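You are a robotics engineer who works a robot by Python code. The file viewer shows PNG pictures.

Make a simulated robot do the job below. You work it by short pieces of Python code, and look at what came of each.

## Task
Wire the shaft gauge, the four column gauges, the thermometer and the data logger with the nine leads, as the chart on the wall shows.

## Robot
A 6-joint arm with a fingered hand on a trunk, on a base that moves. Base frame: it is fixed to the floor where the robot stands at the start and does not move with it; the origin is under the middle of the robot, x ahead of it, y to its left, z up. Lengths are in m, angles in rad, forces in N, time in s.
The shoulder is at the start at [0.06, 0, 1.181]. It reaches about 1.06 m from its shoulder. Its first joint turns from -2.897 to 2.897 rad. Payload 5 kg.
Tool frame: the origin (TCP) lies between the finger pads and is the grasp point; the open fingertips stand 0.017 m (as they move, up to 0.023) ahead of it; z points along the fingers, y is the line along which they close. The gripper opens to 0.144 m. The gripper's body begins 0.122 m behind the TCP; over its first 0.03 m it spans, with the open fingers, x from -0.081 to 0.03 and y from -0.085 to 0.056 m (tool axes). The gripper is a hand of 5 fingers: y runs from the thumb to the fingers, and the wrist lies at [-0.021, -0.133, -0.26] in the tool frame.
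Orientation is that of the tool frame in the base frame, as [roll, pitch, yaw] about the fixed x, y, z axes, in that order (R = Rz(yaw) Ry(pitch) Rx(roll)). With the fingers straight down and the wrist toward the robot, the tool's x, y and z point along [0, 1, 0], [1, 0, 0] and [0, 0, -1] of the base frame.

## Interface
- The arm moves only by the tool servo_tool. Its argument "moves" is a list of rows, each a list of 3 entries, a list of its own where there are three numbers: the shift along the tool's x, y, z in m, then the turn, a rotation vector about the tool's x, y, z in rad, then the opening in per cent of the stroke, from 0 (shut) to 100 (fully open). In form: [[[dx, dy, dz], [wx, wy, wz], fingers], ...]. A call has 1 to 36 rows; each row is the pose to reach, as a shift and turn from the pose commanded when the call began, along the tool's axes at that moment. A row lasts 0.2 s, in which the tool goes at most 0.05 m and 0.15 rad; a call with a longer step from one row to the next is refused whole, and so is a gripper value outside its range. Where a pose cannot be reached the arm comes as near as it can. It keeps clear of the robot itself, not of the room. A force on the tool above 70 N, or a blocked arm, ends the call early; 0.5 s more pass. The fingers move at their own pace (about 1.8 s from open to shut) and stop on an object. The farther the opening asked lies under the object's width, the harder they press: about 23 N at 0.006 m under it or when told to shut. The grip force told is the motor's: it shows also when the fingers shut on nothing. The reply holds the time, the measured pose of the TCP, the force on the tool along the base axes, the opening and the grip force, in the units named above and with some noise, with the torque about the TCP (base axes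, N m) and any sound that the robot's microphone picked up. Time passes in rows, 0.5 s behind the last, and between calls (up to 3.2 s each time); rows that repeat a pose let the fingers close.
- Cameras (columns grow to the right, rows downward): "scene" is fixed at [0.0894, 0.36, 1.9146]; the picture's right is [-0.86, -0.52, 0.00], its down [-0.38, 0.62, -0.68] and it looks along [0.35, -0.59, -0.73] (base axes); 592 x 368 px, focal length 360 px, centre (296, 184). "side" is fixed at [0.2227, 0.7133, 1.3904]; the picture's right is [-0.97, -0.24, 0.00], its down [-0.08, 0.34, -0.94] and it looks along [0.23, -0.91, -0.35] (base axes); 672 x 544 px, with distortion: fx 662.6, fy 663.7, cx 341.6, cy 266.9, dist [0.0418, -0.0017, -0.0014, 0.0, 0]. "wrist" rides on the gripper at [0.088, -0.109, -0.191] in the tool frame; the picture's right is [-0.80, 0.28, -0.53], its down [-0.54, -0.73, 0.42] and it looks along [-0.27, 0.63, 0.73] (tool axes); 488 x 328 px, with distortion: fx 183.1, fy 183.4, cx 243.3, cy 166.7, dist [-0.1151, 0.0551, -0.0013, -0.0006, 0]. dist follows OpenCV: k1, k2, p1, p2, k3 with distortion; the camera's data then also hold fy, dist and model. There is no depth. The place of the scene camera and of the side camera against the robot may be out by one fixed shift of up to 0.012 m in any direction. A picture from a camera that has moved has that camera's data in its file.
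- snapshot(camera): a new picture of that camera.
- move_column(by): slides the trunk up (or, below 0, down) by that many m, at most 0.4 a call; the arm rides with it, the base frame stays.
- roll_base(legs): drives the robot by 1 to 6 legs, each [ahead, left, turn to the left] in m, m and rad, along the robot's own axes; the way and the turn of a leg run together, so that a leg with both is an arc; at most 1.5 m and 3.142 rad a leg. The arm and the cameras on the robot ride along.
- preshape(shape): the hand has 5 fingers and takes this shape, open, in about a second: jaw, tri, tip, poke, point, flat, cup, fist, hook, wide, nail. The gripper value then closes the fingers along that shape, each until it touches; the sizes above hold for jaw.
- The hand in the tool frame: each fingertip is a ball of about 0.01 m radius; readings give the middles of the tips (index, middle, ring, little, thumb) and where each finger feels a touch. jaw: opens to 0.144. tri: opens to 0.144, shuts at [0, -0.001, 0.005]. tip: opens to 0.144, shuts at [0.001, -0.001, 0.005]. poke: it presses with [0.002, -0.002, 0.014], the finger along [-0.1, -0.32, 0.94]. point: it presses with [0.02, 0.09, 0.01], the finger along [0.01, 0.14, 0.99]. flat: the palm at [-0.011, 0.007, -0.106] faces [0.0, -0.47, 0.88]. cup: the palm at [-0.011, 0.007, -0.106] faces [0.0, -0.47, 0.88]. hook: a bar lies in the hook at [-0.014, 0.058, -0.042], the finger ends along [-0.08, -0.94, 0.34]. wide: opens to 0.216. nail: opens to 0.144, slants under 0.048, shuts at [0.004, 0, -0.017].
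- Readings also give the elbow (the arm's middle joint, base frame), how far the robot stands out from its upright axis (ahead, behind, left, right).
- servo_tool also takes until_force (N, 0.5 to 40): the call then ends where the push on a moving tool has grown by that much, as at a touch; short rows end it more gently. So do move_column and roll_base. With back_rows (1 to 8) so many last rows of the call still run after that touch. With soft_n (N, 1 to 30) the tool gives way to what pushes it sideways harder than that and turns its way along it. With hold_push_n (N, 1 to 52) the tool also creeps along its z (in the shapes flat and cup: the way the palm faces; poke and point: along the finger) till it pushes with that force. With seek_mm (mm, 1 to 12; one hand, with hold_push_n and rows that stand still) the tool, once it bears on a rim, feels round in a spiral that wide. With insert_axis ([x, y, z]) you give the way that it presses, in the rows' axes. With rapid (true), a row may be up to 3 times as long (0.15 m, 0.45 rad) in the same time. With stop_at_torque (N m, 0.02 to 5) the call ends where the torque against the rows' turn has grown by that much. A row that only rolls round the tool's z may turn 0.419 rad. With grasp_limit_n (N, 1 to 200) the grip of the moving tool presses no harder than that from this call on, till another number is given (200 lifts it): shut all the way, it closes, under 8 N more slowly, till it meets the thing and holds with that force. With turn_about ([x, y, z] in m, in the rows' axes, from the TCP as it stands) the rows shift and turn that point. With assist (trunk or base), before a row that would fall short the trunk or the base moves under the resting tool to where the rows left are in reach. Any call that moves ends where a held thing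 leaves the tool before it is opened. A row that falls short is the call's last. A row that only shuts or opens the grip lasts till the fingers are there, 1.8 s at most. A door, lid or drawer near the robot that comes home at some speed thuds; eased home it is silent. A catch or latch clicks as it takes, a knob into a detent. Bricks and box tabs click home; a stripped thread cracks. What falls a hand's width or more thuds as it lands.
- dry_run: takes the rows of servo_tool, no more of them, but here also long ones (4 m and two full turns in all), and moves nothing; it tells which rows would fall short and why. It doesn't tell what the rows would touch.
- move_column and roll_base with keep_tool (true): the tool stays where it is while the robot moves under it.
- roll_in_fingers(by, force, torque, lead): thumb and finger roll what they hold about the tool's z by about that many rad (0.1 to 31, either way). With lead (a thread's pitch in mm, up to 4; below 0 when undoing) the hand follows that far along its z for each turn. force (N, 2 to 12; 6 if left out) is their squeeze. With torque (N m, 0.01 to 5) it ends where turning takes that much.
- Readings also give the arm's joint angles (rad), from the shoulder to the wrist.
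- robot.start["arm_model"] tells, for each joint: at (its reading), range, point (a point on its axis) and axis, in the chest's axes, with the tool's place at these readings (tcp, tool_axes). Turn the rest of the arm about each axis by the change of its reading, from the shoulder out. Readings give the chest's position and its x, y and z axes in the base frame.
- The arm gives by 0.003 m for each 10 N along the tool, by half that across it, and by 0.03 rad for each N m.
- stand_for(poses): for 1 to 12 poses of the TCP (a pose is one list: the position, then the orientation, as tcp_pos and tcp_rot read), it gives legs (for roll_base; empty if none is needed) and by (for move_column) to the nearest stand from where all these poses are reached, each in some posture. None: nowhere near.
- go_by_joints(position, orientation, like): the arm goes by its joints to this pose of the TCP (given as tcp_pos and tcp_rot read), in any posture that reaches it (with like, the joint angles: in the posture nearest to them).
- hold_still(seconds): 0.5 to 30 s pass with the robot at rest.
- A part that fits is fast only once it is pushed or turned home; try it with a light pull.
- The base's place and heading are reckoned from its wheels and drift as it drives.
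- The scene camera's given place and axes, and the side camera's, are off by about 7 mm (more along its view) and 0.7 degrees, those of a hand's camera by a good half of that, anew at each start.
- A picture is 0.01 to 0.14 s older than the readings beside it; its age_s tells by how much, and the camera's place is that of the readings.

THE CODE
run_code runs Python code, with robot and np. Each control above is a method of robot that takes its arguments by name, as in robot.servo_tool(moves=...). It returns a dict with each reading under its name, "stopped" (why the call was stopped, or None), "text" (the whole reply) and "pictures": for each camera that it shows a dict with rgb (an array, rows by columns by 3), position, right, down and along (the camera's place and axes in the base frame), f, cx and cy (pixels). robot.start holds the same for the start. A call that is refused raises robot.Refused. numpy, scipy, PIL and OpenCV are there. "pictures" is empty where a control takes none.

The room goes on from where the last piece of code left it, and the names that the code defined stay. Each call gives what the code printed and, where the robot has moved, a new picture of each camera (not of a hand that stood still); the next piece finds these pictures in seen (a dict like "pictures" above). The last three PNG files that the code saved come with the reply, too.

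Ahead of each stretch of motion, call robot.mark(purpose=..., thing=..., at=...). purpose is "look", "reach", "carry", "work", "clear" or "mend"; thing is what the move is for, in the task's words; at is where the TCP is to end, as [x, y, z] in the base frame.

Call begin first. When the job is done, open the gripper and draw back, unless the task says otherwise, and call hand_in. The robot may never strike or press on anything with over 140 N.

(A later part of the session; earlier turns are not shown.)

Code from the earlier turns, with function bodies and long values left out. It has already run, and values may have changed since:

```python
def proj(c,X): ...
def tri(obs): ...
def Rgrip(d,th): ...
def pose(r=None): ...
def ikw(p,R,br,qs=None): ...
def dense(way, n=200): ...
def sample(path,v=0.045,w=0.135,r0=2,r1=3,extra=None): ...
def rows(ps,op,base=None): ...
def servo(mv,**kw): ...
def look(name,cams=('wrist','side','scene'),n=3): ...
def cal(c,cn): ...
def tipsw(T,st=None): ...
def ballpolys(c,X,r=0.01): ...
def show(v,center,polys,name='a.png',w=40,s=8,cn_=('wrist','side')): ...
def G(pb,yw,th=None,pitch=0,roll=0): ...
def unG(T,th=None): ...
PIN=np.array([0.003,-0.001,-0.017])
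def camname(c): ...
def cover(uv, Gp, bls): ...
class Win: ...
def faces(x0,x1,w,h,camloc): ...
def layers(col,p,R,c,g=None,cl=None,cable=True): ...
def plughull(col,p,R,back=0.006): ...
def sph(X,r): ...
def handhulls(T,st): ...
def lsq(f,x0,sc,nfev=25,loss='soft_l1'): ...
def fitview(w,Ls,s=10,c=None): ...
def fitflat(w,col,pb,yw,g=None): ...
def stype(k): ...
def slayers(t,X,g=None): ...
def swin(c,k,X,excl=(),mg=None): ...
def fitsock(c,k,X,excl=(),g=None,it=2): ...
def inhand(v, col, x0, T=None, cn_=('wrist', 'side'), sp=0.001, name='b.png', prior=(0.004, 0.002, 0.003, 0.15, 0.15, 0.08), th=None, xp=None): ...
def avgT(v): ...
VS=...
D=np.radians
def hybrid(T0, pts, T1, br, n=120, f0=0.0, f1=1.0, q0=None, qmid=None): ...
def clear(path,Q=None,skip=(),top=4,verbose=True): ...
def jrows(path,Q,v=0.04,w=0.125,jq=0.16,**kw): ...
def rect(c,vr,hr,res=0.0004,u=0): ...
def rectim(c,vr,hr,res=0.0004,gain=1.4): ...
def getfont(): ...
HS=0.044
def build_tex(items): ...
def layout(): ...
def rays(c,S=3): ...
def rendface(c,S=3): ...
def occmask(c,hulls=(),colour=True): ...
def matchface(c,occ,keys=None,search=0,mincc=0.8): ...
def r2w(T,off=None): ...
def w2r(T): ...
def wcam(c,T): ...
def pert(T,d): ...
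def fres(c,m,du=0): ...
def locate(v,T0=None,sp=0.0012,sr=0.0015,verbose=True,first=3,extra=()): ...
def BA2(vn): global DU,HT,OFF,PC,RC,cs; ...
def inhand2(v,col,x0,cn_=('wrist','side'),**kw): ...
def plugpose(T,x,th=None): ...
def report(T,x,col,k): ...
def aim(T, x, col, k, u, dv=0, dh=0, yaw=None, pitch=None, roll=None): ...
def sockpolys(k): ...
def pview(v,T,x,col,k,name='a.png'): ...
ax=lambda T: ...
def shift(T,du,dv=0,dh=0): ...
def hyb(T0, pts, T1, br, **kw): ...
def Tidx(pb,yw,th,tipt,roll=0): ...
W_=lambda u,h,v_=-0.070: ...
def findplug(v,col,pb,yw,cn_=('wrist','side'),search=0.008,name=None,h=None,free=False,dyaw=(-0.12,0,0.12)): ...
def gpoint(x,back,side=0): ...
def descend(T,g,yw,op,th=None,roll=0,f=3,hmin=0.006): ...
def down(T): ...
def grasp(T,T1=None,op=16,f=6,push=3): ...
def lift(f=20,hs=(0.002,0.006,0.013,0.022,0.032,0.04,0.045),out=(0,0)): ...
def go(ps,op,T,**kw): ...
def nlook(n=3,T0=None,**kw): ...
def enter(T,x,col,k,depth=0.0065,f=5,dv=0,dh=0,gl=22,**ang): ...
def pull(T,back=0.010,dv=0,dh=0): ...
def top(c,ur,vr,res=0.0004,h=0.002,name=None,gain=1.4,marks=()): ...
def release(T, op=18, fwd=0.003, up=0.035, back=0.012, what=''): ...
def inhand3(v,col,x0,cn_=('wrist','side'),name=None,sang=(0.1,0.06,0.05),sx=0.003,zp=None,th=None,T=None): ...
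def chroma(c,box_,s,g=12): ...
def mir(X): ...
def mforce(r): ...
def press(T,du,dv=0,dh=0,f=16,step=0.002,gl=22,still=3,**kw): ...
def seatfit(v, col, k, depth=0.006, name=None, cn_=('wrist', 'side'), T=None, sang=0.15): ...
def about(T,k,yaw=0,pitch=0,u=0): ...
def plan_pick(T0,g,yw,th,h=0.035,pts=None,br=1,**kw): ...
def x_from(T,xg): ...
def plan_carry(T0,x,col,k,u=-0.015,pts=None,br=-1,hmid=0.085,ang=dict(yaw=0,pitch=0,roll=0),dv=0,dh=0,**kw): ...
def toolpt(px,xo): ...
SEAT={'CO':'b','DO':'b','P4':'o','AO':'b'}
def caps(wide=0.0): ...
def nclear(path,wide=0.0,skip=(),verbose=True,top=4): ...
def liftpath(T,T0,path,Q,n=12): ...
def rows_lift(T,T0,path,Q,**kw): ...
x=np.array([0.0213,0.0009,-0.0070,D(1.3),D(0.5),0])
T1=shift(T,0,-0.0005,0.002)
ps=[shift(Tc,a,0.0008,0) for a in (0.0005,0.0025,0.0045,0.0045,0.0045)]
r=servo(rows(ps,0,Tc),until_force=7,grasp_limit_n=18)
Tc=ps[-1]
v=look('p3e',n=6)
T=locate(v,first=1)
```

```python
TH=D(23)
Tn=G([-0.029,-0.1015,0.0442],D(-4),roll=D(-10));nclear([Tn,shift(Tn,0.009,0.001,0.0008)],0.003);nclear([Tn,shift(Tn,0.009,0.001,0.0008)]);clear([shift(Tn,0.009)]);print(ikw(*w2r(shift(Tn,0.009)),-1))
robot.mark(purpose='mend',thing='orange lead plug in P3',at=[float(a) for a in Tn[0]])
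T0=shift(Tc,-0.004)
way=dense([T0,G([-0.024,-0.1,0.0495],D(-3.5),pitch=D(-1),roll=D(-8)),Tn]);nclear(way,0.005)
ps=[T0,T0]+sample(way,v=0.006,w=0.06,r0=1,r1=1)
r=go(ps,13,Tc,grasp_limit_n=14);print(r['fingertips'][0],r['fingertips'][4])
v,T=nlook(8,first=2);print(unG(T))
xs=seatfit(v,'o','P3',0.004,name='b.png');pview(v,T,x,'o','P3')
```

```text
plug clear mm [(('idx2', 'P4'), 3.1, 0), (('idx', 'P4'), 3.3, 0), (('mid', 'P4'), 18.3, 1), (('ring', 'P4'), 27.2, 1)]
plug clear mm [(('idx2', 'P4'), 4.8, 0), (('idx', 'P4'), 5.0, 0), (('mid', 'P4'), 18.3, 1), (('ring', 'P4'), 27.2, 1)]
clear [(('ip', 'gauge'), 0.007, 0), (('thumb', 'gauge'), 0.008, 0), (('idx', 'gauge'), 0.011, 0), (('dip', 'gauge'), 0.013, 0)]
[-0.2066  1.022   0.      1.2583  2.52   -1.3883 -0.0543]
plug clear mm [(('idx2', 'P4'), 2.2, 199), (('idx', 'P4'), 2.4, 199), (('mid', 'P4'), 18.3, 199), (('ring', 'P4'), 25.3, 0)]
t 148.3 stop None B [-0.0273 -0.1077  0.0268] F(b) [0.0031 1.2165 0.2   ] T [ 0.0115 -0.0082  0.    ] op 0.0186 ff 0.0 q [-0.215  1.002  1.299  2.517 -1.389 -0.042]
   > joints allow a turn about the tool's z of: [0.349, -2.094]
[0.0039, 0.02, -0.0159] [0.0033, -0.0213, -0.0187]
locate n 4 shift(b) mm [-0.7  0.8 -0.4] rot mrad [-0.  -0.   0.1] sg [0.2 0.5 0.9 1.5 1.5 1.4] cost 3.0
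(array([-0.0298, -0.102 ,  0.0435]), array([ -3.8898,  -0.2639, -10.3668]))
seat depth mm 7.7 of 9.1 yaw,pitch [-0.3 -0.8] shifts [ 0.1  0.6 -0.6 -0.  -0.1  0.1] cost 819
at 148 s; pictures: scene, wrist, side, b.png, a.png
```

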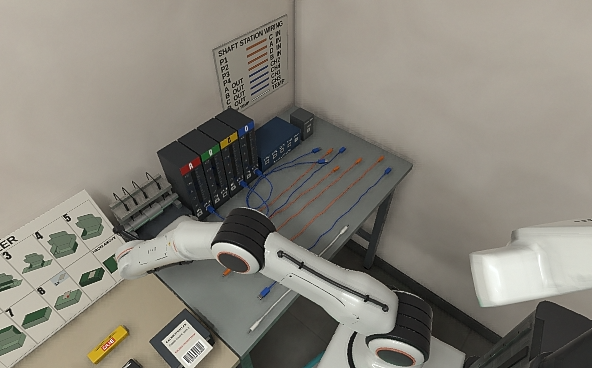

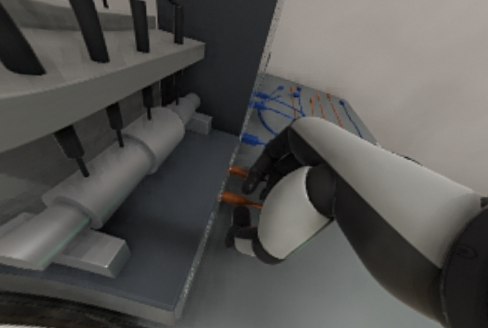

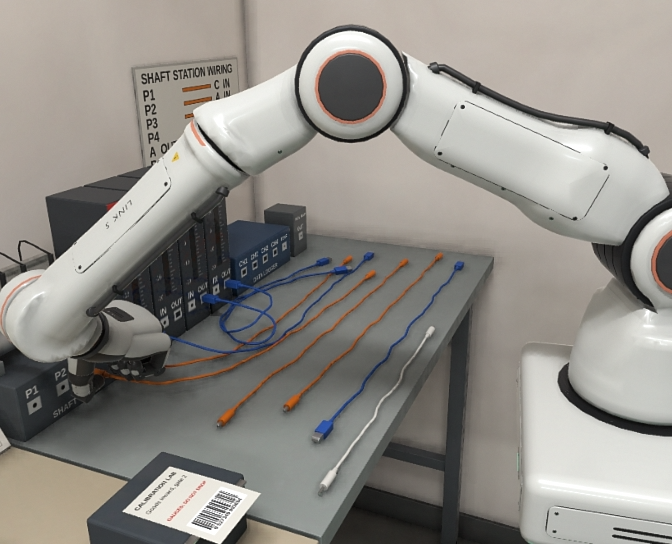

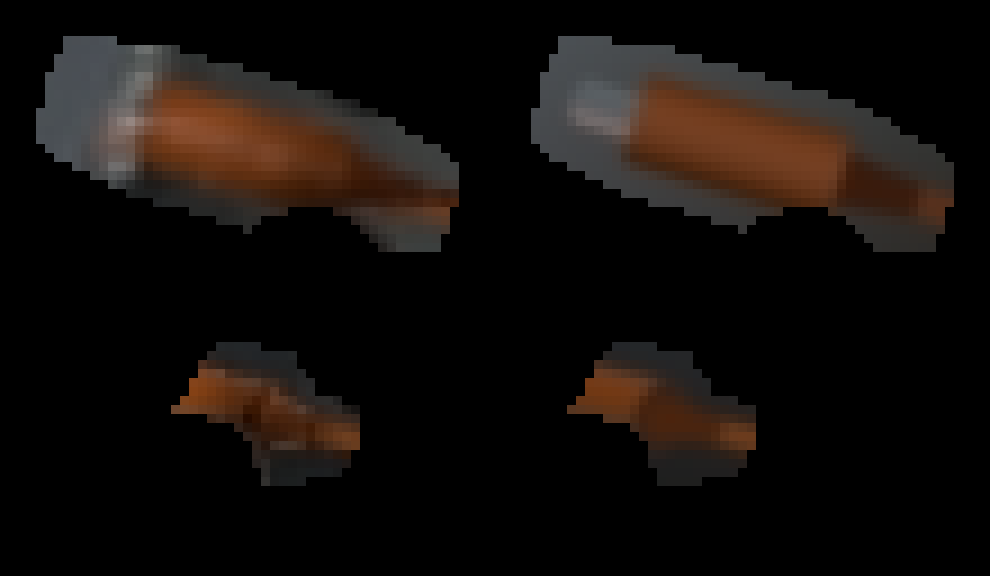

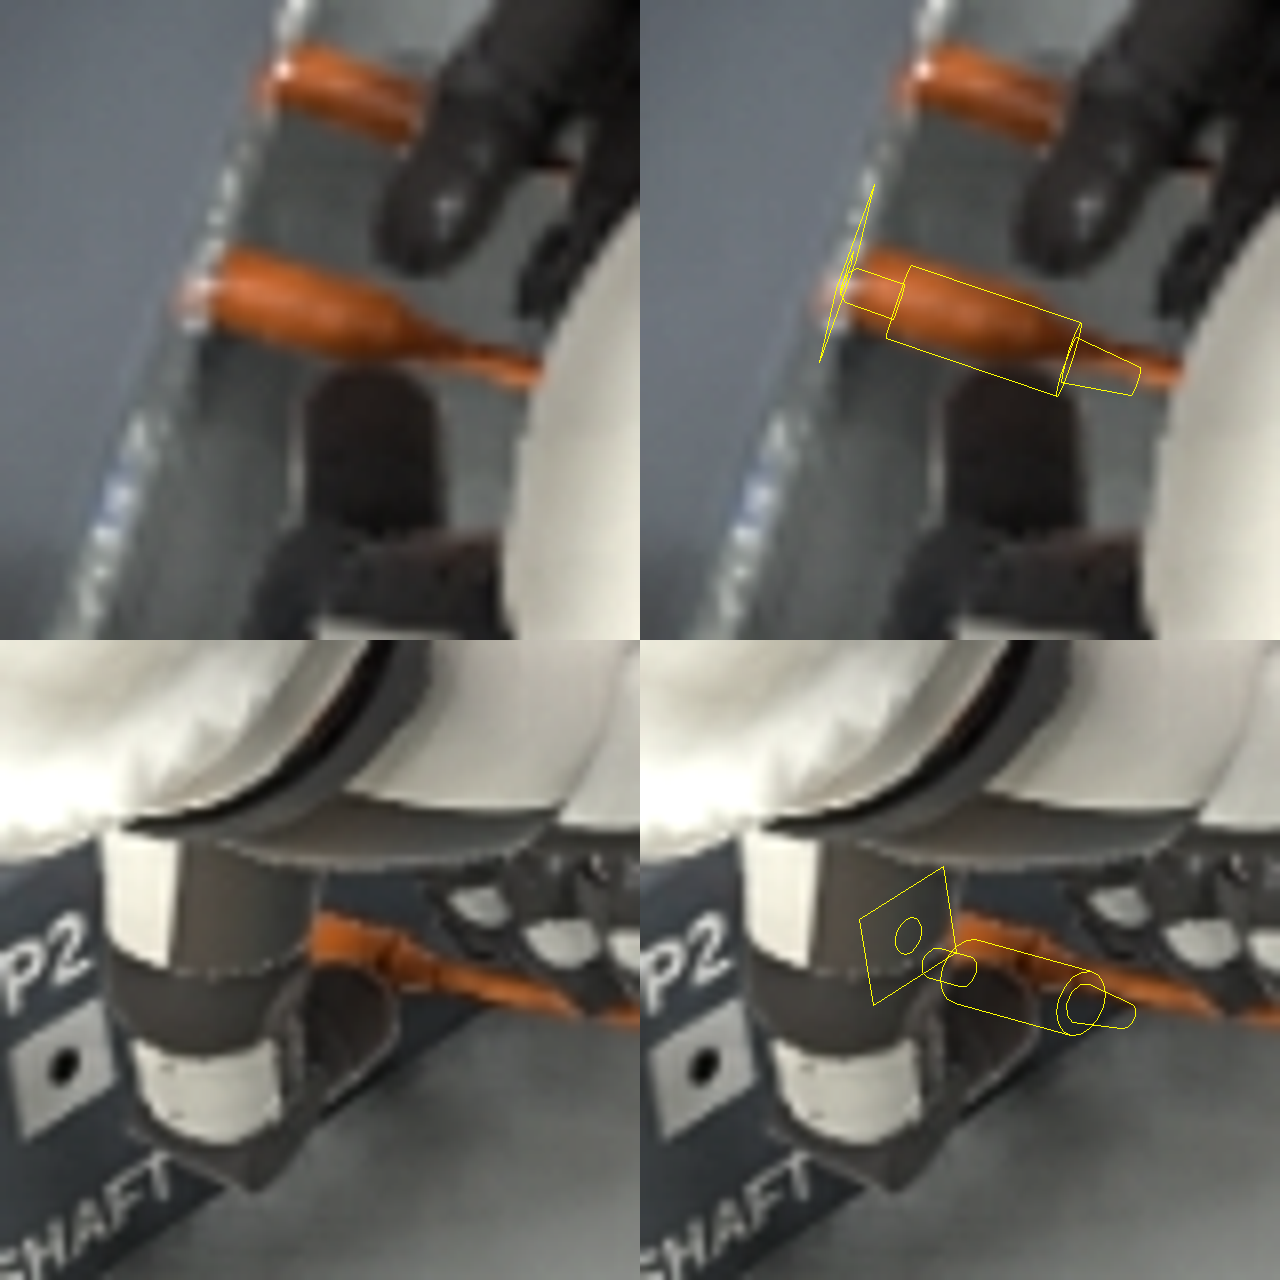

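```python
seatfit(v,'o','P4',0.008,cn_=('wrist',))
Tg=G([-0.0248,-0.1005,0.0445],D(-4),roll=D(-10))
r=servo(rows([Tg,Tg,Tg],[13,0,0],T),grasp_limit_n=14);print(r['fingertips'][0],r['fingertips'][4])
F=mforce(r);print(F)
robot.mark(purpose='work',thing='orange lead plug in P3',at=[float(a) for a in shift(Tg,0.004)[0]])
d=np.clip(F*0.0004,-0.001,0.001)
r=press(Tg,0.0085,d[1]+0.0003,d[2],f=15,gl=14);Tc=shift(Tg,0.0085,d[1]+0.0003,d[2])
v=look('p3f',n=6);T=locate(v,first=1);print(unG(T));seatfit(v,'o','P3',0.008,name='b.png')
```

```text
seat depth mm 9.5 of 9.1 yaw,pitch [-1.9  2.5] shifts [ 0.1  0.3 -0.4  0.   0.   0. ] cost 377
t 150.2 stop None B [-0.0218 -0.1047  0.0267] F(b) [-0.6746 -0.212  -0.2   ] T [-0.0165 -0.023  -0.07  ] op 0.0059 ff 13.6 q [-0.213  1.009  1.279  2.52  -1.388 -0.047]
   > mean force: [-0.98, -0.05, -0.1]
   > touch: [[0.0052, 0.004, -0.0152], -, -, -, [0.0038, -0.0074, -0.0155]]
   > joints allow a turn about the tool's z of: [0.349, -2.094]
[0.006, 0.0104, -0.0156] [0.0036, -0.0157, -0.0181]
[-0.959 -0.208 -0.1  ]
t 151.9 stop None B [-0.0168 -0.1058  0.0284] F(b) [-12.9403  -0.8057   0.7   ] T [-0.0204 -0.2465  0.02  ] op 0.0062 ff 13.4 q [-0.209  1.026  1.25   2.525 -1.395 -0.056]
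   > mean force: [-13.29, 0.88, 1.24]
   > touch: [[0.0048, 0.0048, -0.0163], -, -, -, [0.0025, -0.0069, -0.0172]]
   > joints allow a turn about the tool's z of: [0.349, -2.094]
   > heard: snap
F mean(b) [-13.3  -1.3   1.2] [0.006, 0.0104, -0.0156] [0.0011, -0.0144, -0.0185]
locate n 0 shift(b) mm [0. 0. 0.] rot mrad [0. 0. 0.] sg [1.2 1.2 1.2 1.5 1.5 1.5] cost 0.0
(array([-0.019 , -0.1005,  0.0448]), array([-3.9955,  0.0944, -9.9397]))
seat depth mm 10.1 of 9.1 yaw,pitch [ 0.2 -1.2] shifts [ 0.1  0.3 -0.1 -0.  -0.  -0. ] cost 445
at 152 s; pictures: scene, wrist, side, b.png
```

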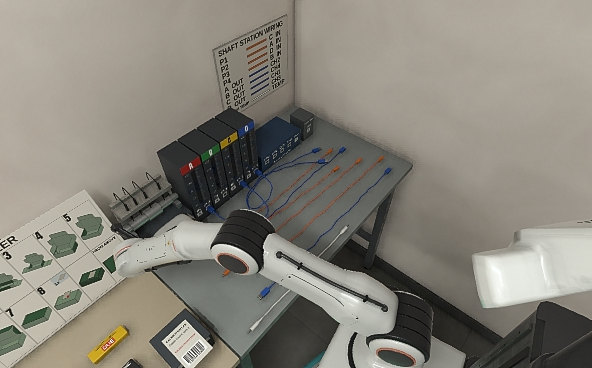

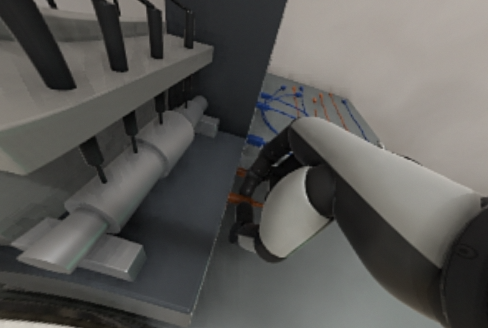

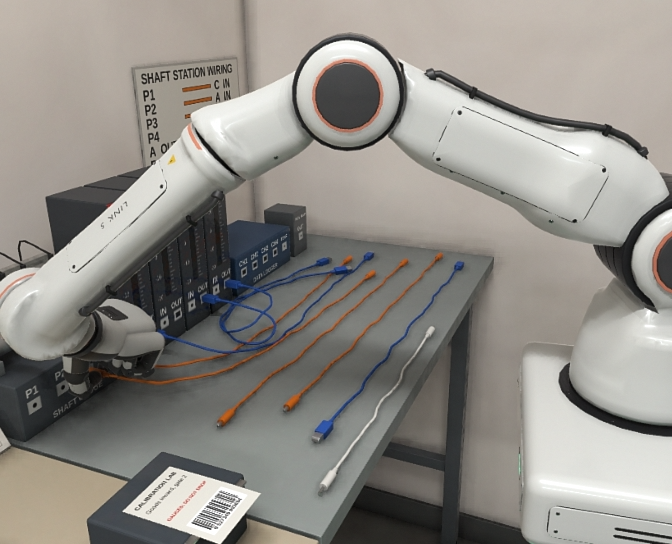

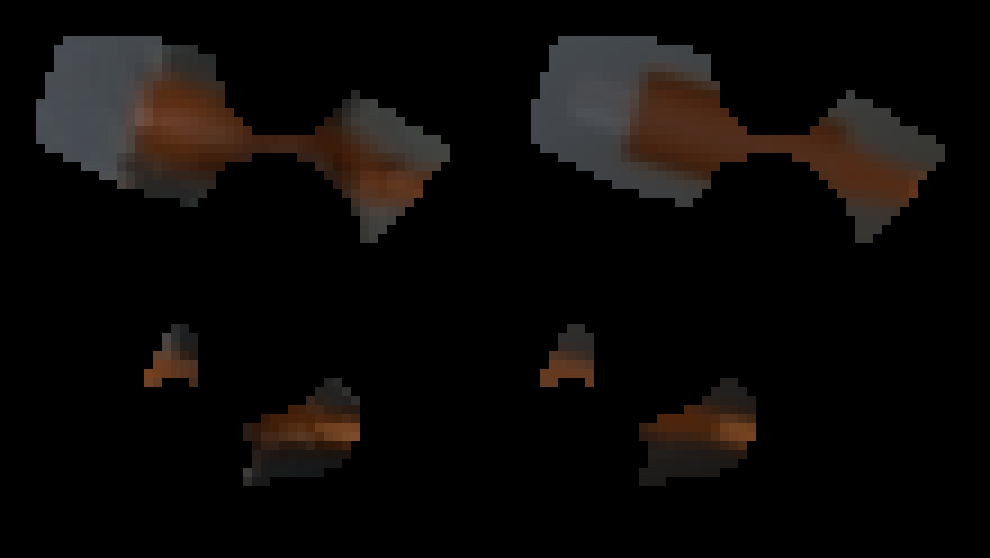

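```python
f=pull(Tc,0.0095,-0.0004);print('pull',f)
assert f>2.5
Tp=r2w(pose());Tb=release(Tp,op=15,fwd=0.002,what='orange lead plug in P3');SEAT['P3']='o'
S0=dict(SEAT);SEAT['BO']='b'
for z in (0.0073,0.004,0.001):
  for u in (-0.018,-0.024,-0.034):
    for rl in (0,3):
        print(z,u,rl,end=' ');nclear([G([u,VS['BI']-0.0005,HS+z],D(-3),th=D(28),roll=D(rl))],top=3)
SEAT=S0
```

```text
t 153.0 stop None B [-0.0208 -0.1047  0.029 ] F(b) [5.3465 1.3839 0.5   ] T [-0.0178  0.1085  0.    ] op 0.0055 ff 13.8 q [-0.211  1.011  1.269  2.532 -1.393 -0.052]
   > mean force: [5.96, -0.02, -0.02]
   > touch: [[0.0048, 0.0045, -0.015], -, -, -, [0.0042, -0.0071, -0.016]]
   > joints allow a turn about the tool's z of: [0.349, -2.094]
pull 5.346482436743144
t 154.7 stop None B [-0.0331 -0.105   0.0623] F(b) [ 1.0354 -0.1341  0.7   ] T [ 0.    0.   -0.02] op 0.0219 ff 0.0 q [-0.218  0.92   1.344  2.543 -1.405 -0.056]
   > joints allow a turn about the tool's z of: [0.349, -2.094]
0.0073 -0.018 0 plug clear mm [(('thumb', 'AO'), -3.8, 0), (('idx', 'BO'), -2.5, 0), (('idx2', 'BO'), -1.1, 0)]
0.0073 -0.018 3 plug clear mm [(('idx', 'BO'), -3.9, 0), (('idx2', 'BO'), -2.9, 0), (('thumb', 'AO'), -2.0, 0)]
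0.0073 -0.024 0 plug clear mm [(('thumb', 'AO'), -3.8, 0), (('idx', 'BO'), -2.5, 0), (('idx2', 'BO'), -1.1, 0)]
0.0073 -0.024 3 plug clear mm [(('idx', 'BO'), -3.9, 0), (('idx2', 'BO'), -2.9, 0), (('thumb', 'AO'), -2.0, 0)]
0.0073 -0.034 0 plug clear mm [(('thumb', 'AO'), -0.9, 0), (('idx', 'BO'), 1.1, 0), (('idx2', 'BO'), 1.9, 0)]
0.0073 -0.034 3 plug clear mm [(('idx2', 'BO'), 0.0, 0), (('idx', 'BO'), 0.2, 0), (('thumb', 'AO'), 0.4, 0)]
0.004 -0.018 0 plug clear mm [(('thumb', 'AO'), -6.9, 0), (('idx', 'BO'), -5.6, 0), (('idx2', 'BO'), -4.4, 0)]
0.004 -0.018 3 plug clear mm [(('idx', 'BO'), -7.2, 0), (('idx2', 'BO'), -6.2, 0), (('thumb', 'AO'), -5.2, 0)]
0.004 -0.024 0 plug clear mm [(('thumb', 'AO'), -6.9, 0), (('idx', 'BO'), -5.6, 0), (('idx2', 'BO'), -4.4, 0)]
0.004 -0.024 3 plug clear mm [(('idx', 'BO'), -7.2, 0), (('idx2', 'BO'), -6.2, 0), (('thumb', 'AO'), -5.2, 0)]
0.004 -0.034 0 plug clear mm [(('thumb', 'AO'), -3.1, 0), (('idx2', 'BO'), -1.4, 0), (('idx', 'BO'), -1.2, 0)]
0.004 -0.034 3 plug clear mm [(('idx2', 'BO'), -3.2, 0), (('idx', 'BO'), -3.0, 0), (('thumb', 'AO'), -1.8, 0)]
0.001 -0.018 0 plug clear mm [(('thumb', 'AO'), -9.7, 0), (('idx', 'BO'), -8.6, 0), (('idx2', 'BO'), -7.4, 0)]
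0.001 -0.018 3 plug clear mm [(('idx2', 'BO'), -9.0, 0), (('idx', 'BO'), -8.8, 0), (('thumb', 'AO'), -7.9, 0)]
0.001 -0.024 0 plug clear mm [(('thumb', 'AO'), -9.7, 0), (('idx', 'BO'), -8.6, 0), (('idx2', 'BO'), -7.4, 0)]
0.001 -0.024 3 plug clear mm [(('idx2', 'BO'), -9.0, 0), (('idx', 'BO'), -8.8, 0), (('thumb', 'AO'), -7.9, 0)]
0.001 -0.034 0 plug clear mm [(('thumb', 'AO'), -6.0, 0), (('idx2', 'BO'), -4.2, 0), (('idx', 'BO'), -4.0, 0)]
0.001 -0.034 3 plug clear mm [(('idx2', 'BO'), -6.0, 0), (('idx', 'BO'), -5.8, 0), (('thumb', 'AO'), -3.9, 0)]
at 155 s; pictures: scene, wrist, side
```

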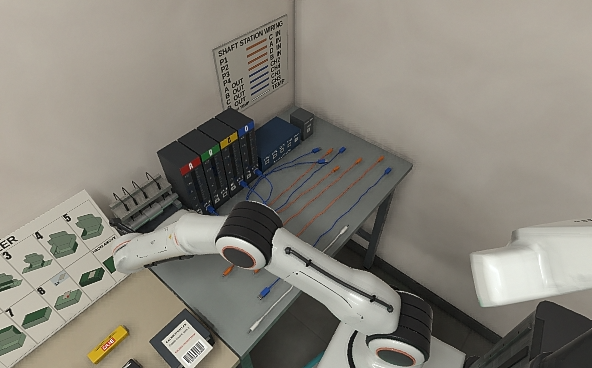

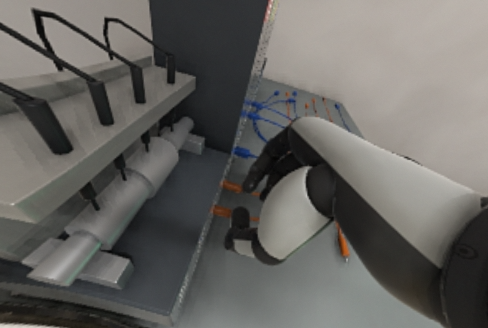

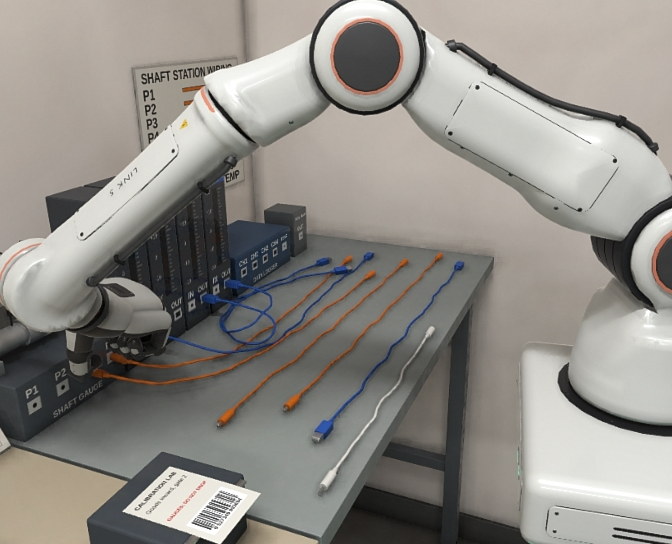

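```python
TH=D(25)
for k in ('P2','P1'):
    Te=G([-0.03,VS[k],HS+0.006],D(-3));print(ikw(*w2r(Te),-1));clear([Te],[ikw(*w2r(Te),-1)])
xL=np.array([-0.2209,-0.1062,D(87)]);g=gpoint(xL,0.023)
ps,T1=plan_pick(Tb,g,xL[2]-D(4),TH,pts=[[-0.12,-0.11,0.095],[-0.205,-0.127,0.066]])
robot.mark(purpose='reach',thing='orange lead, plug for P2',at=[float(a) for a in G([*g,0.010],xL[2]-D(4))[0]])
r=go(ps,14,Tb)
v,T=nlook(4);print(unG(T))
xL=findplug(v,'o',xL[:2],xL[2],name='b.png')
top(wcam(v['wrist'],T),(-0.34,-0.06),(-0.03,-0.31),0.0004,h=0.003,name='a.png')
```

```text
[-0.2411  0.9279  0.      1.3532  2.56   -1.2285 -0.062 ]
clear [(('ip', 'gauge'), 0.018, 0), (('thumb', 'gauge'), 0.019, 0), (('idx', 'gauge'), 0.021, 0), (('dip', 'gauge'), 0.022, 0)]
[-0.3103  0.9838  0.      1.2462  2.6382 -1.3194 -0.0384]
clear [(('thumb', 'gauge'), 0.019, 0), (('idx', 'gauge'), 0.021, 0), (('dip', 'gauge'), 0.022, 0), (('ip', 'gauge'), 0.027, 0)]
clear [(('ip', 'gauge'), 0.023, 0), (('thumb', 'gauge'), 0.025, 0), (('idx', 'gauge'), 0.027, 0), (('dip', 'gauge'), 0.033, 0)]
q end [ 0.36  0.47  0.    2.31  2.07  0.58 -2.21] qmin [-0.22  0.35  0.    1.35  2.07 -1.4  -2.21] qmax [ 0.36  0.91  0.    2.31  2.54  0.58 -0.06]
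17 rows every row is in reach
fingertips at the last pose, as now bent (base frame): [[0.6, -0.053, 0.897], [0.564, -0.081, 0.936], [0.553, -0.103, 0.937], [0.546, -0.122, 0.939], [0.558, -0.041, 0.897]]
t 158.6 stop None B [-0.2214 -0.1258  0.0171] F(b) [0.1812 0.1311 0.2   ] T [-0.0608  0.0002 -0.04  ] op 0.0217 ff 0.1 q [ 0.353  0.476  2.304  2.072  0.572 -2.211]
   > joints allow a turn about the tool's z of: [0.524, -1.571]
locate n 26 shift(b) mm [ 0.1 -0.3  0.7] rot mrad [ 1.  -0.9  0.1] sg [0.3 0.2 0.4 0.6 1.6 0.8] cost 6.3
(array([-0.223 , -0.1299,  0.0359]), array([83.3358, -0.0153, -0.0501]))
plug front [-0.2223 -0.1073  0.005 ] yaw,pitch,roll [91.8  0.   0. ] cost 723 n [366, 443]
at 159 s; pictures: scene, wrist, side, b.png, a.png
```

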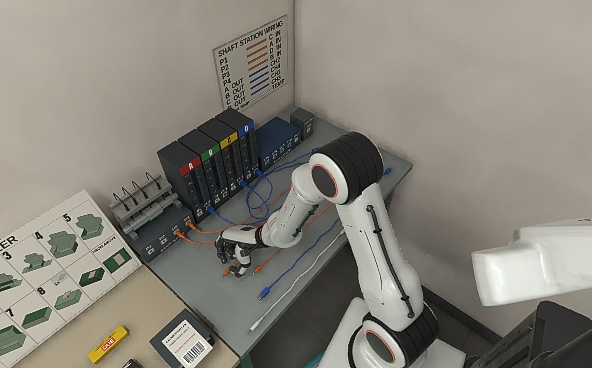

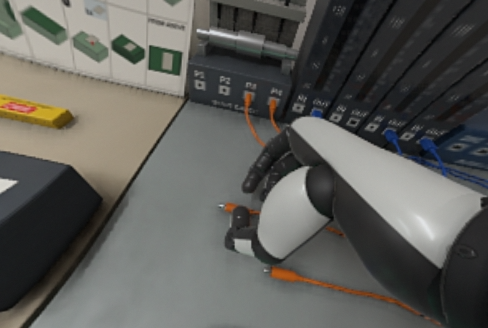

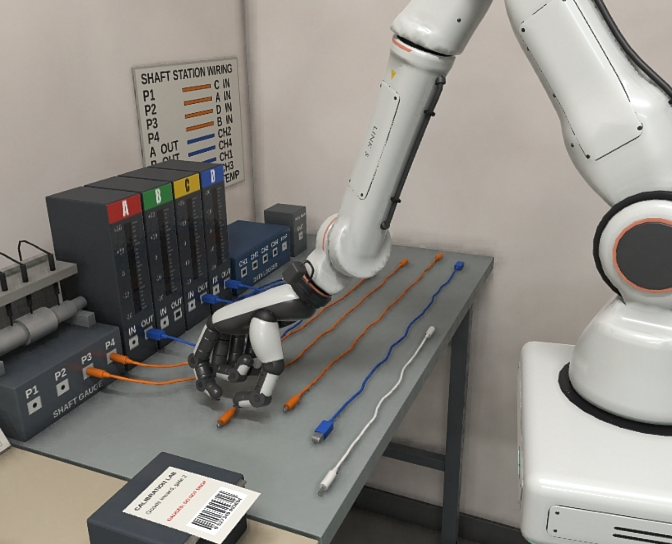

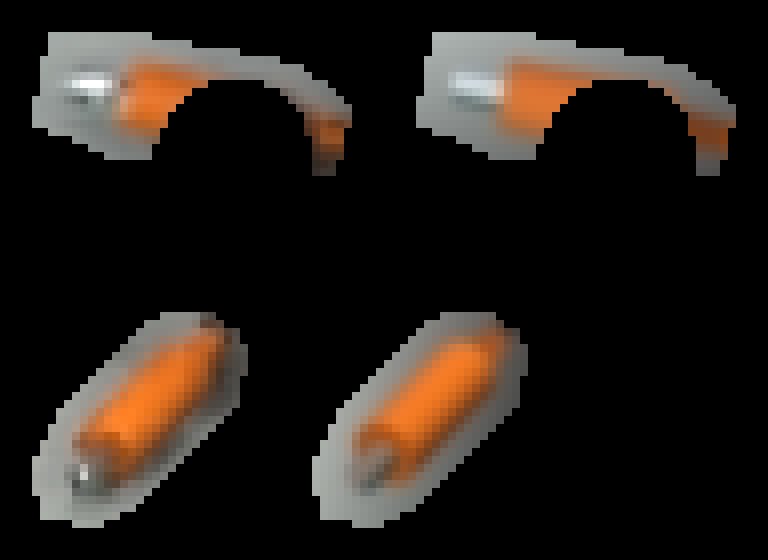

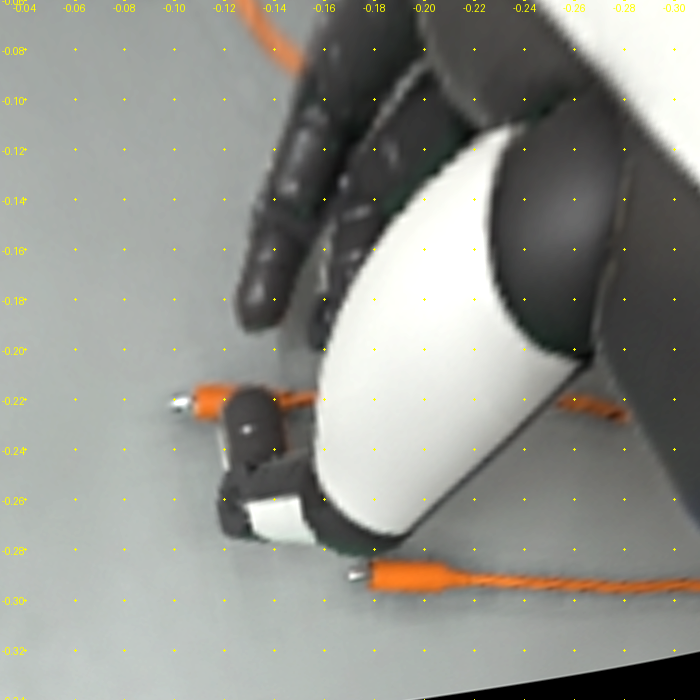

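```python
g=gpoint(xL,0.023,0.0005);yw=xL[2]-D(4)
r=descend(T,g,yw,14,roll=D(0.5));T=r2w(pose());print(unG(T))
r=grasp(T,f=4)
v=look('L6g',n=6);T=locate(v);print(unG(T))
xg=findplug(v,'o',xL[:2],xL[2],search=0);x=x_from(T,xg);x[5]=0;print(x)
assert r['touch'] and r['touch'][0] and r['touch'][4]
T0=shift(T,0,0,0.022)
xa=x.copy();xa[2]=-0.0072;xa[3]=D(2);xa[1]=0.001
T1=aim(T,xa,'o','P2',-0.011,yaw=0,pitch=0,roll=-2)
path,Q=hyb(T0,[[-0.20,-0.115,0.068],[-0.125,-0.07,0.085],[-0.068,-0.052,0.064]],T1,-1);clear(path,Q);nclear(path)
i=int(np.argmin([abs(unG(p)[1][0]-30) for p in path]));print(i,unG(path[i]))
robot.mark(purpose='carry',thing='orange lead, plug to P2',at=[float(a) for a in shift(T1,0.015)[0]])
r=go(rows_lift(T,T0,path[:i+1],Q[:i+1]),0,T,grasp_limit_n=4);print(r['fingertips'][0],r['fingertips'][4])
v,T=nlook(8);print(unG(T))
x1=inhand3(v,'o',xa,name='b.png',sang=(0.1,0.15,0.04));pview(v,T,x1,'o','P2')
```

```text
t 161.1 stop stopped in row 10: the force on the tool changed by as much as was asked; the commanded pose now lies on the row's line, as far along as the tool got B [-0.219  -0.1268 -0.0074] F(b) [0.0193 1.1179 0.3   ] T [ 0.0049 -0.0296 -0.01  ] op 0.0189 ff 7.6 q [ 0.375  0.567  2.243  1.965  0.618 -2.215]
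   > joints allow a turn about the tool's z of: [0.524, -1.571]
   > stopped in row 10: the force on the tool changed by as much as was asked; the commanded pose now lies on the row's line, as far along as the tool got
(array([-0.2197, -0.1306,  0.0102]), array([87.3084,  0.1854,  0.5194]))
t 163.1 stop None B [-0.2204 -0.1277 -0.0075] F(b) [-0.2459  0.2637  1.9   ] T [-0.0312  0.005   0.01  ] op 0.0064 ff 4.8 q [ 0.375  0.569  2.244  1.969  0.62  -2.22 ]
   > mean force: [-0.1, 0.45, 2.91]
   > touch: [[0.0029, 0.0053, -0.0141], -, -, -, [0.0018, -0.0062, -0.0133]]
   > joints allow a turn about the tool's z of: [0.524, -1.571]
[0.0054, 0.0133, -0.0155] [0.0033, -0.0141, -0.0175]
locate n 22 shift(b) mm [0.3 0.3 0.2] rot mrad [ 1.  -0.3  1.1] sg [0.3 0.2 0.4 0.7 1.5 1.1] cost 11.4
(array([-0.2207, -0.1307,  0.01  ]), array([87.3648,  0.2728,  0.5022]))
plug front [-0.221  -0.1083  0.005 ] yaw,pitch,roll [92.2  0.   0. ] cost 833 n [448, 272]
[ 0.0223  0.0013 -0.0051  0.0849 -0.0055  0.    ]
clear [(('ip', 'gauge'), 0.031, 119), (('thumb', 'gauge'), 0.031, 119), (('lit', 'table'), 0.032, 0), (('idx', 'gauge'), 0.033, 119)]
plug clear mm [(('idx2', 'P3'), 9.6, 119), (('idx', 'P3'), 9.8, 119), (('mid', 'P3'), 24.0, 119), (('ring', 'P3'), 42.2, 119)]
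78 (array([-0.1123, -0.0639,  0.0842]), array([30.1446, -7.8894,  6.7041]))
t 166.3 stop None B [-0.1106 -0.0612  0.0654] F(b) [ 0.377  -0.4448 -0.4   ] T [-0.0082 -0.0115  0.02  ] op 0.0061 ff 4.6 q [-0.133  0.538  1.878  2.32  -0.66  -0.686]
   > touch: [[0.0014, 0.0048, -0.0117], -, -, -, [0.0025, -0.0066, -0.0108]]
   > joints allow a turn about the tool's z of: [0.524, -0.349]
[0.0047, 0.0122, -0.0162] [0.0033, -0.0141, -0.0175]
locate n 27 shift(b) mm [-0.9 -0.8  0.1] rot mrad [-1.2  0.1 -0.7] sg [0.2 0.3 0.5 1.3 1.2 0.8] cost 27.7
(array([-0.1118, -0.0621,  0.0833]), array([30.2505, -7.9446,  6.422 ]))
in hand mm [22.6  1.6 -3.3] [4.8 8.3 0. ] at pinch y,z [-0.3 -6.5] prior [-0.8 -6.2] shift [2.1 0.3 0.2] cost 2115
at 166 s; pictures: scene, wrist, side, b.png, a.png
```

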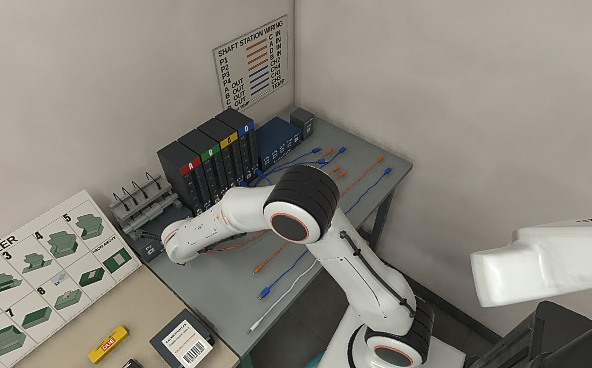

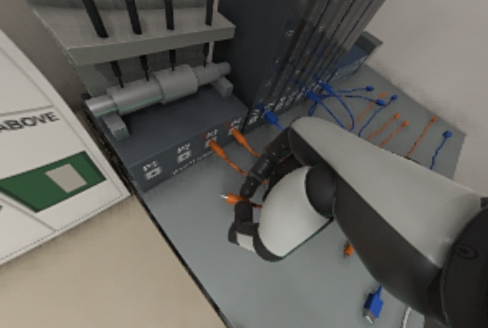

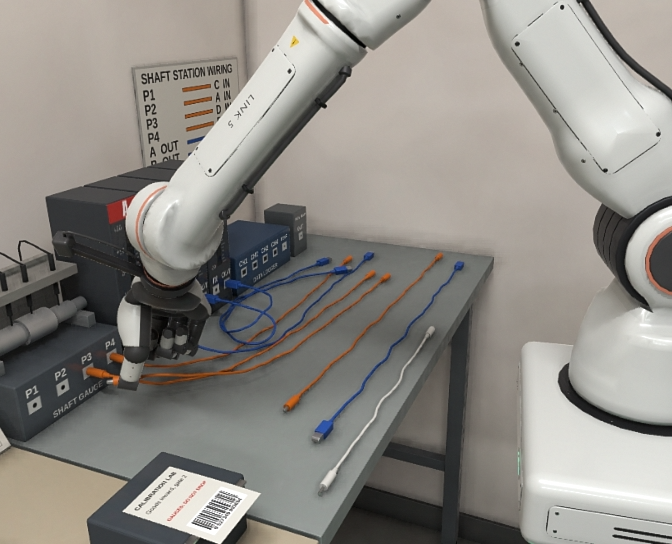

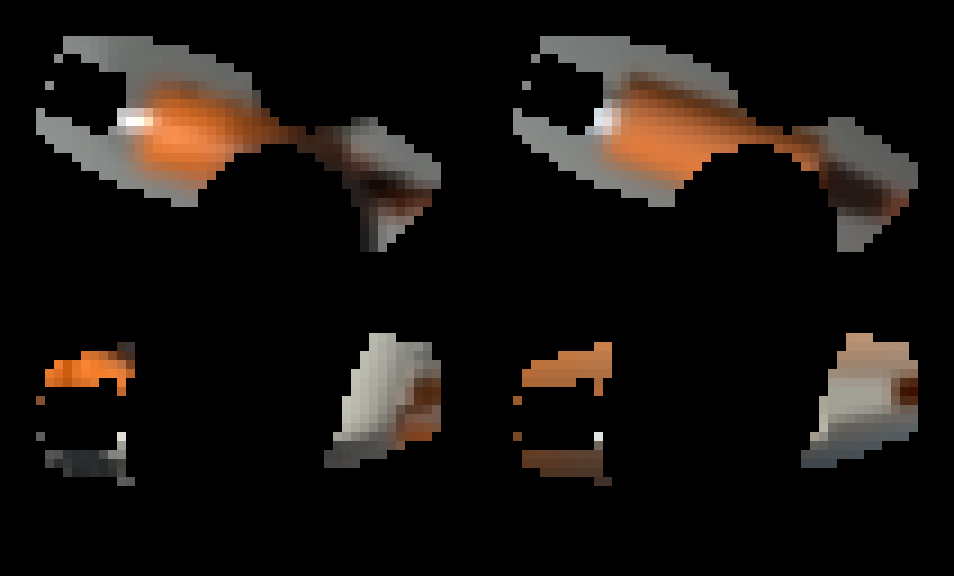

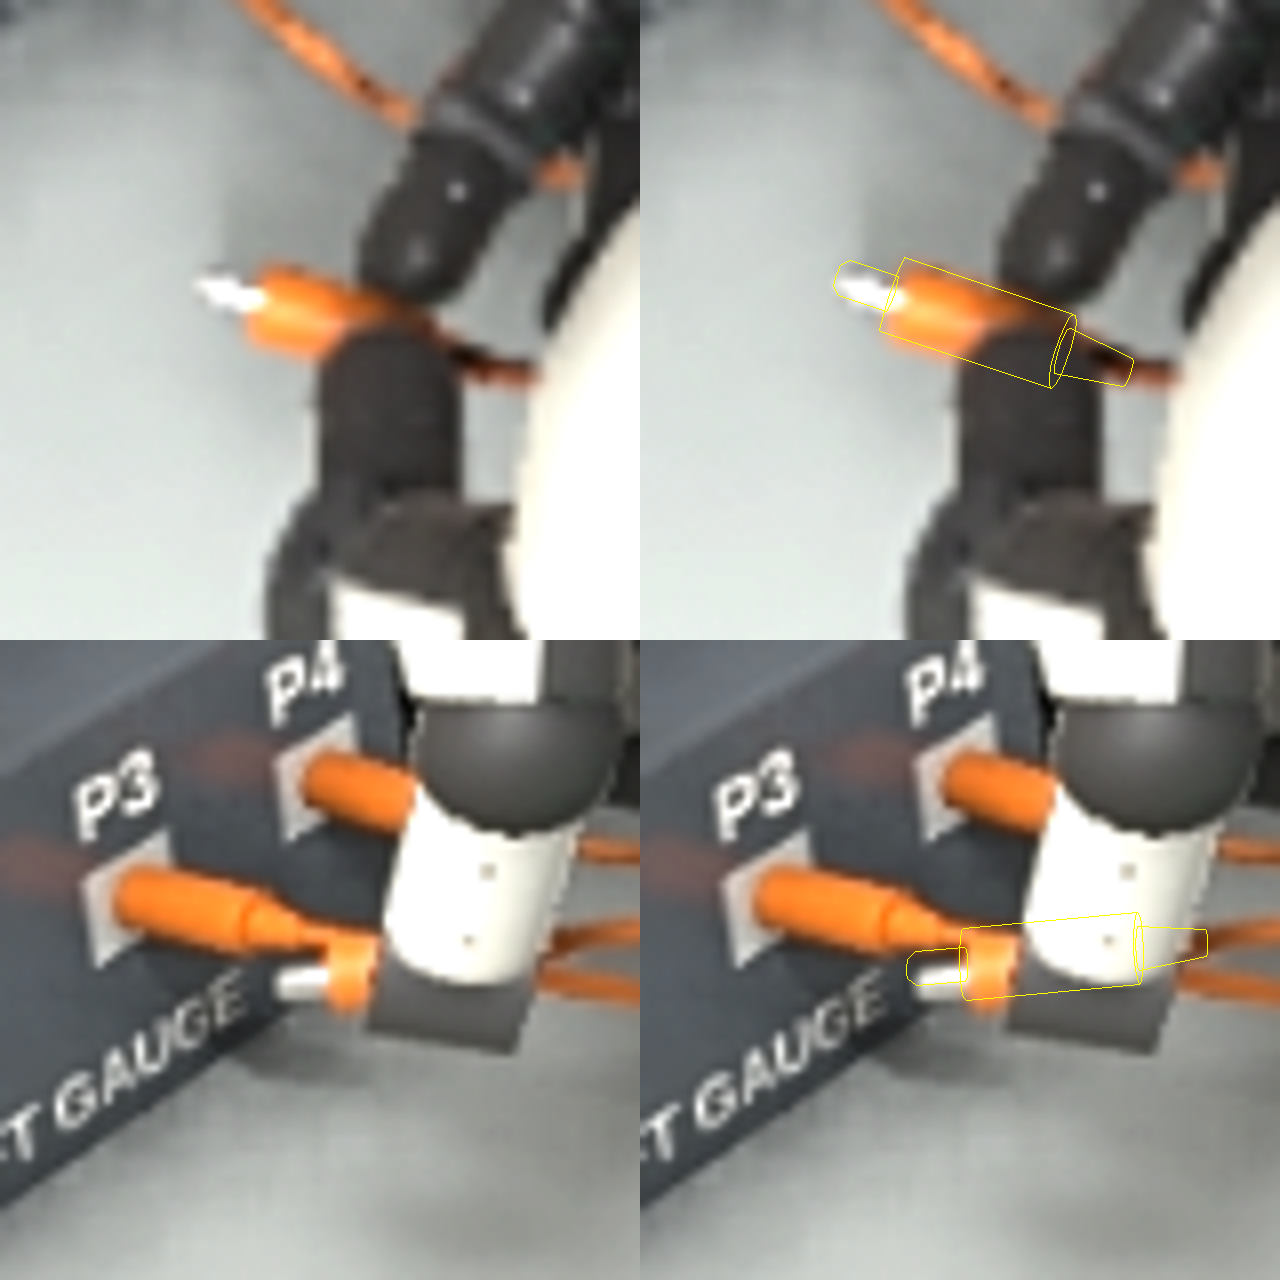

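```python
def ptri(v,T,x,pw,ps_):
    p,R=plugpose(T,x);c=wcam(v['wrist'],T);c2=cal(v['side'],'side');uv=proj(c2,p)[0];o=np.array([int(uv[0]-40),int(uv[1]-40)])
    X,e=tri([(c,np.array(pw)/8+[195,160]-0.5),(c2,(np.array(ps_)-[0,640])/8+o-0.5)])
    Rg=T[1]@Rgrip((1,0),TH).T;y=Rg.T@(X-T[0]-T[1]@PIN);print((y*1000).round(1),e);return y
a=ptri(v,T,x1,(197,282),(275,985));b=ptri(v,T,x1,(254,301),(328,979))
xw=inhand3(v,'o',np.array([0.0222,0.0008,-0.0062,D(3),D(1),0]),cn_=('wrist',),sang=(0.1,0.01,0.04))
```

```text
[31.5  1.6 -5.2] [array([0.1, 0. ]), array([-0.1,  0. ])]
[22.5  1.2 -6.1] [array([-0.2, -0. ]), array([ 0.2, -0.1])]
in hand mm [22.3 -0.3 -6.9] [ 0.9  1.  -0. ] at pinch y,z [-0.7 -7.3] prior [-0.8 -6.2] shift [0. 0. 0.] cost 947
at 166 s; pictures: none, as the robot has not moved
```

```python
x=np.array([0.0224,0.0006,-0.0063,D(3.2),D(2.0),0]);xw0=xw.copy()
T1=aim(T,x,'o','P2',-0.010,yaw=0,pitch=0,roll=-1)
path,Q=hyb(T,[[-0.068,-0.052,0.066]],T1,-1);clear(path,Q)
r=go(jrows(path,Q,r0=1,r1=2),0,T,grasp_limit_n=4);print(r['fingertips'][0],r['fingertips'][4])
v,T=nlook(8);print(unG(T))
xw=inhand3(v,'o',xw0,cn_=('wrist',),sang=(0.1,0.01,0.04));x1=inhand3(v,'o',x,name='b.png',sang=(0.1,0.06,0.04));report(T,x1,'o','P2');report(T,x,'o','P2');pview(v,T,x,'o','P2')
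```

```text
clear [(('ip', 'gauge'), 0.029, 119), (('thumb', 'gauge'), 0.03, 119), (('idx', 'gauge'), 0.032, 119), (('dip', 'gauge'), 0.034, 119)]
t 168.2 stop None B [-0.0367 -0.0538  0.0318] F(b) [-0.1634  0.3785 -0.1   ] T [-0.0412 -0.0574 -0.01  ] op 0.0061 ff 3.9 q [-0.25   0.927  1.354  2.592 -1.269 -0.077]
   > touch: [[0.0021, 0.0053, -0.0123], -, -, -, [0.0027, -0.0068, -0.0115]]
   > joints allow a turn about the tool's z of: [0.175, -5.236]
[0.0047, 0.0122, -0.0162] [0.0033, -0.0141, -0.0175]
locate n 4 shift(b) mm [-1.4 -1.1  0.7] rot mrad [ 0.  -0.  -0.2] sg [0.1 0.5 1.  1.5 1.5 1.3] cost 4.7
(array([-0.0407, -0.0511,  0.0502]), array([-3.1048, -1.8331, -1.1447]))
in hand mm [22.6 -0.9 -6.4] [-0.6  1.   0. ] at pinch y,z [-0.6 -6.8] prior [-0.8 -6.2] shift [0. 0. 0.] cost 518
in hand mm [22.7 -0.2 -5.7] [ 1.2  3.2 -0. ] at pinch y,z [-0.7 -6.9] prior [-0.8 -6.2] shift [-0.2 -0.  -0.1] cost 681
tip-socket mm [-9.2 -2.9 -0. ] yaw,pitch,roll [-1.8  1.3 -1.1]
tip-socket mm [-9.4 -1.8 -0.8] yaw,pitch,roll [ 0.1  0.1 -1. ]
at 168 s; pictures: scene, wrist, side, b.png, a.png
```

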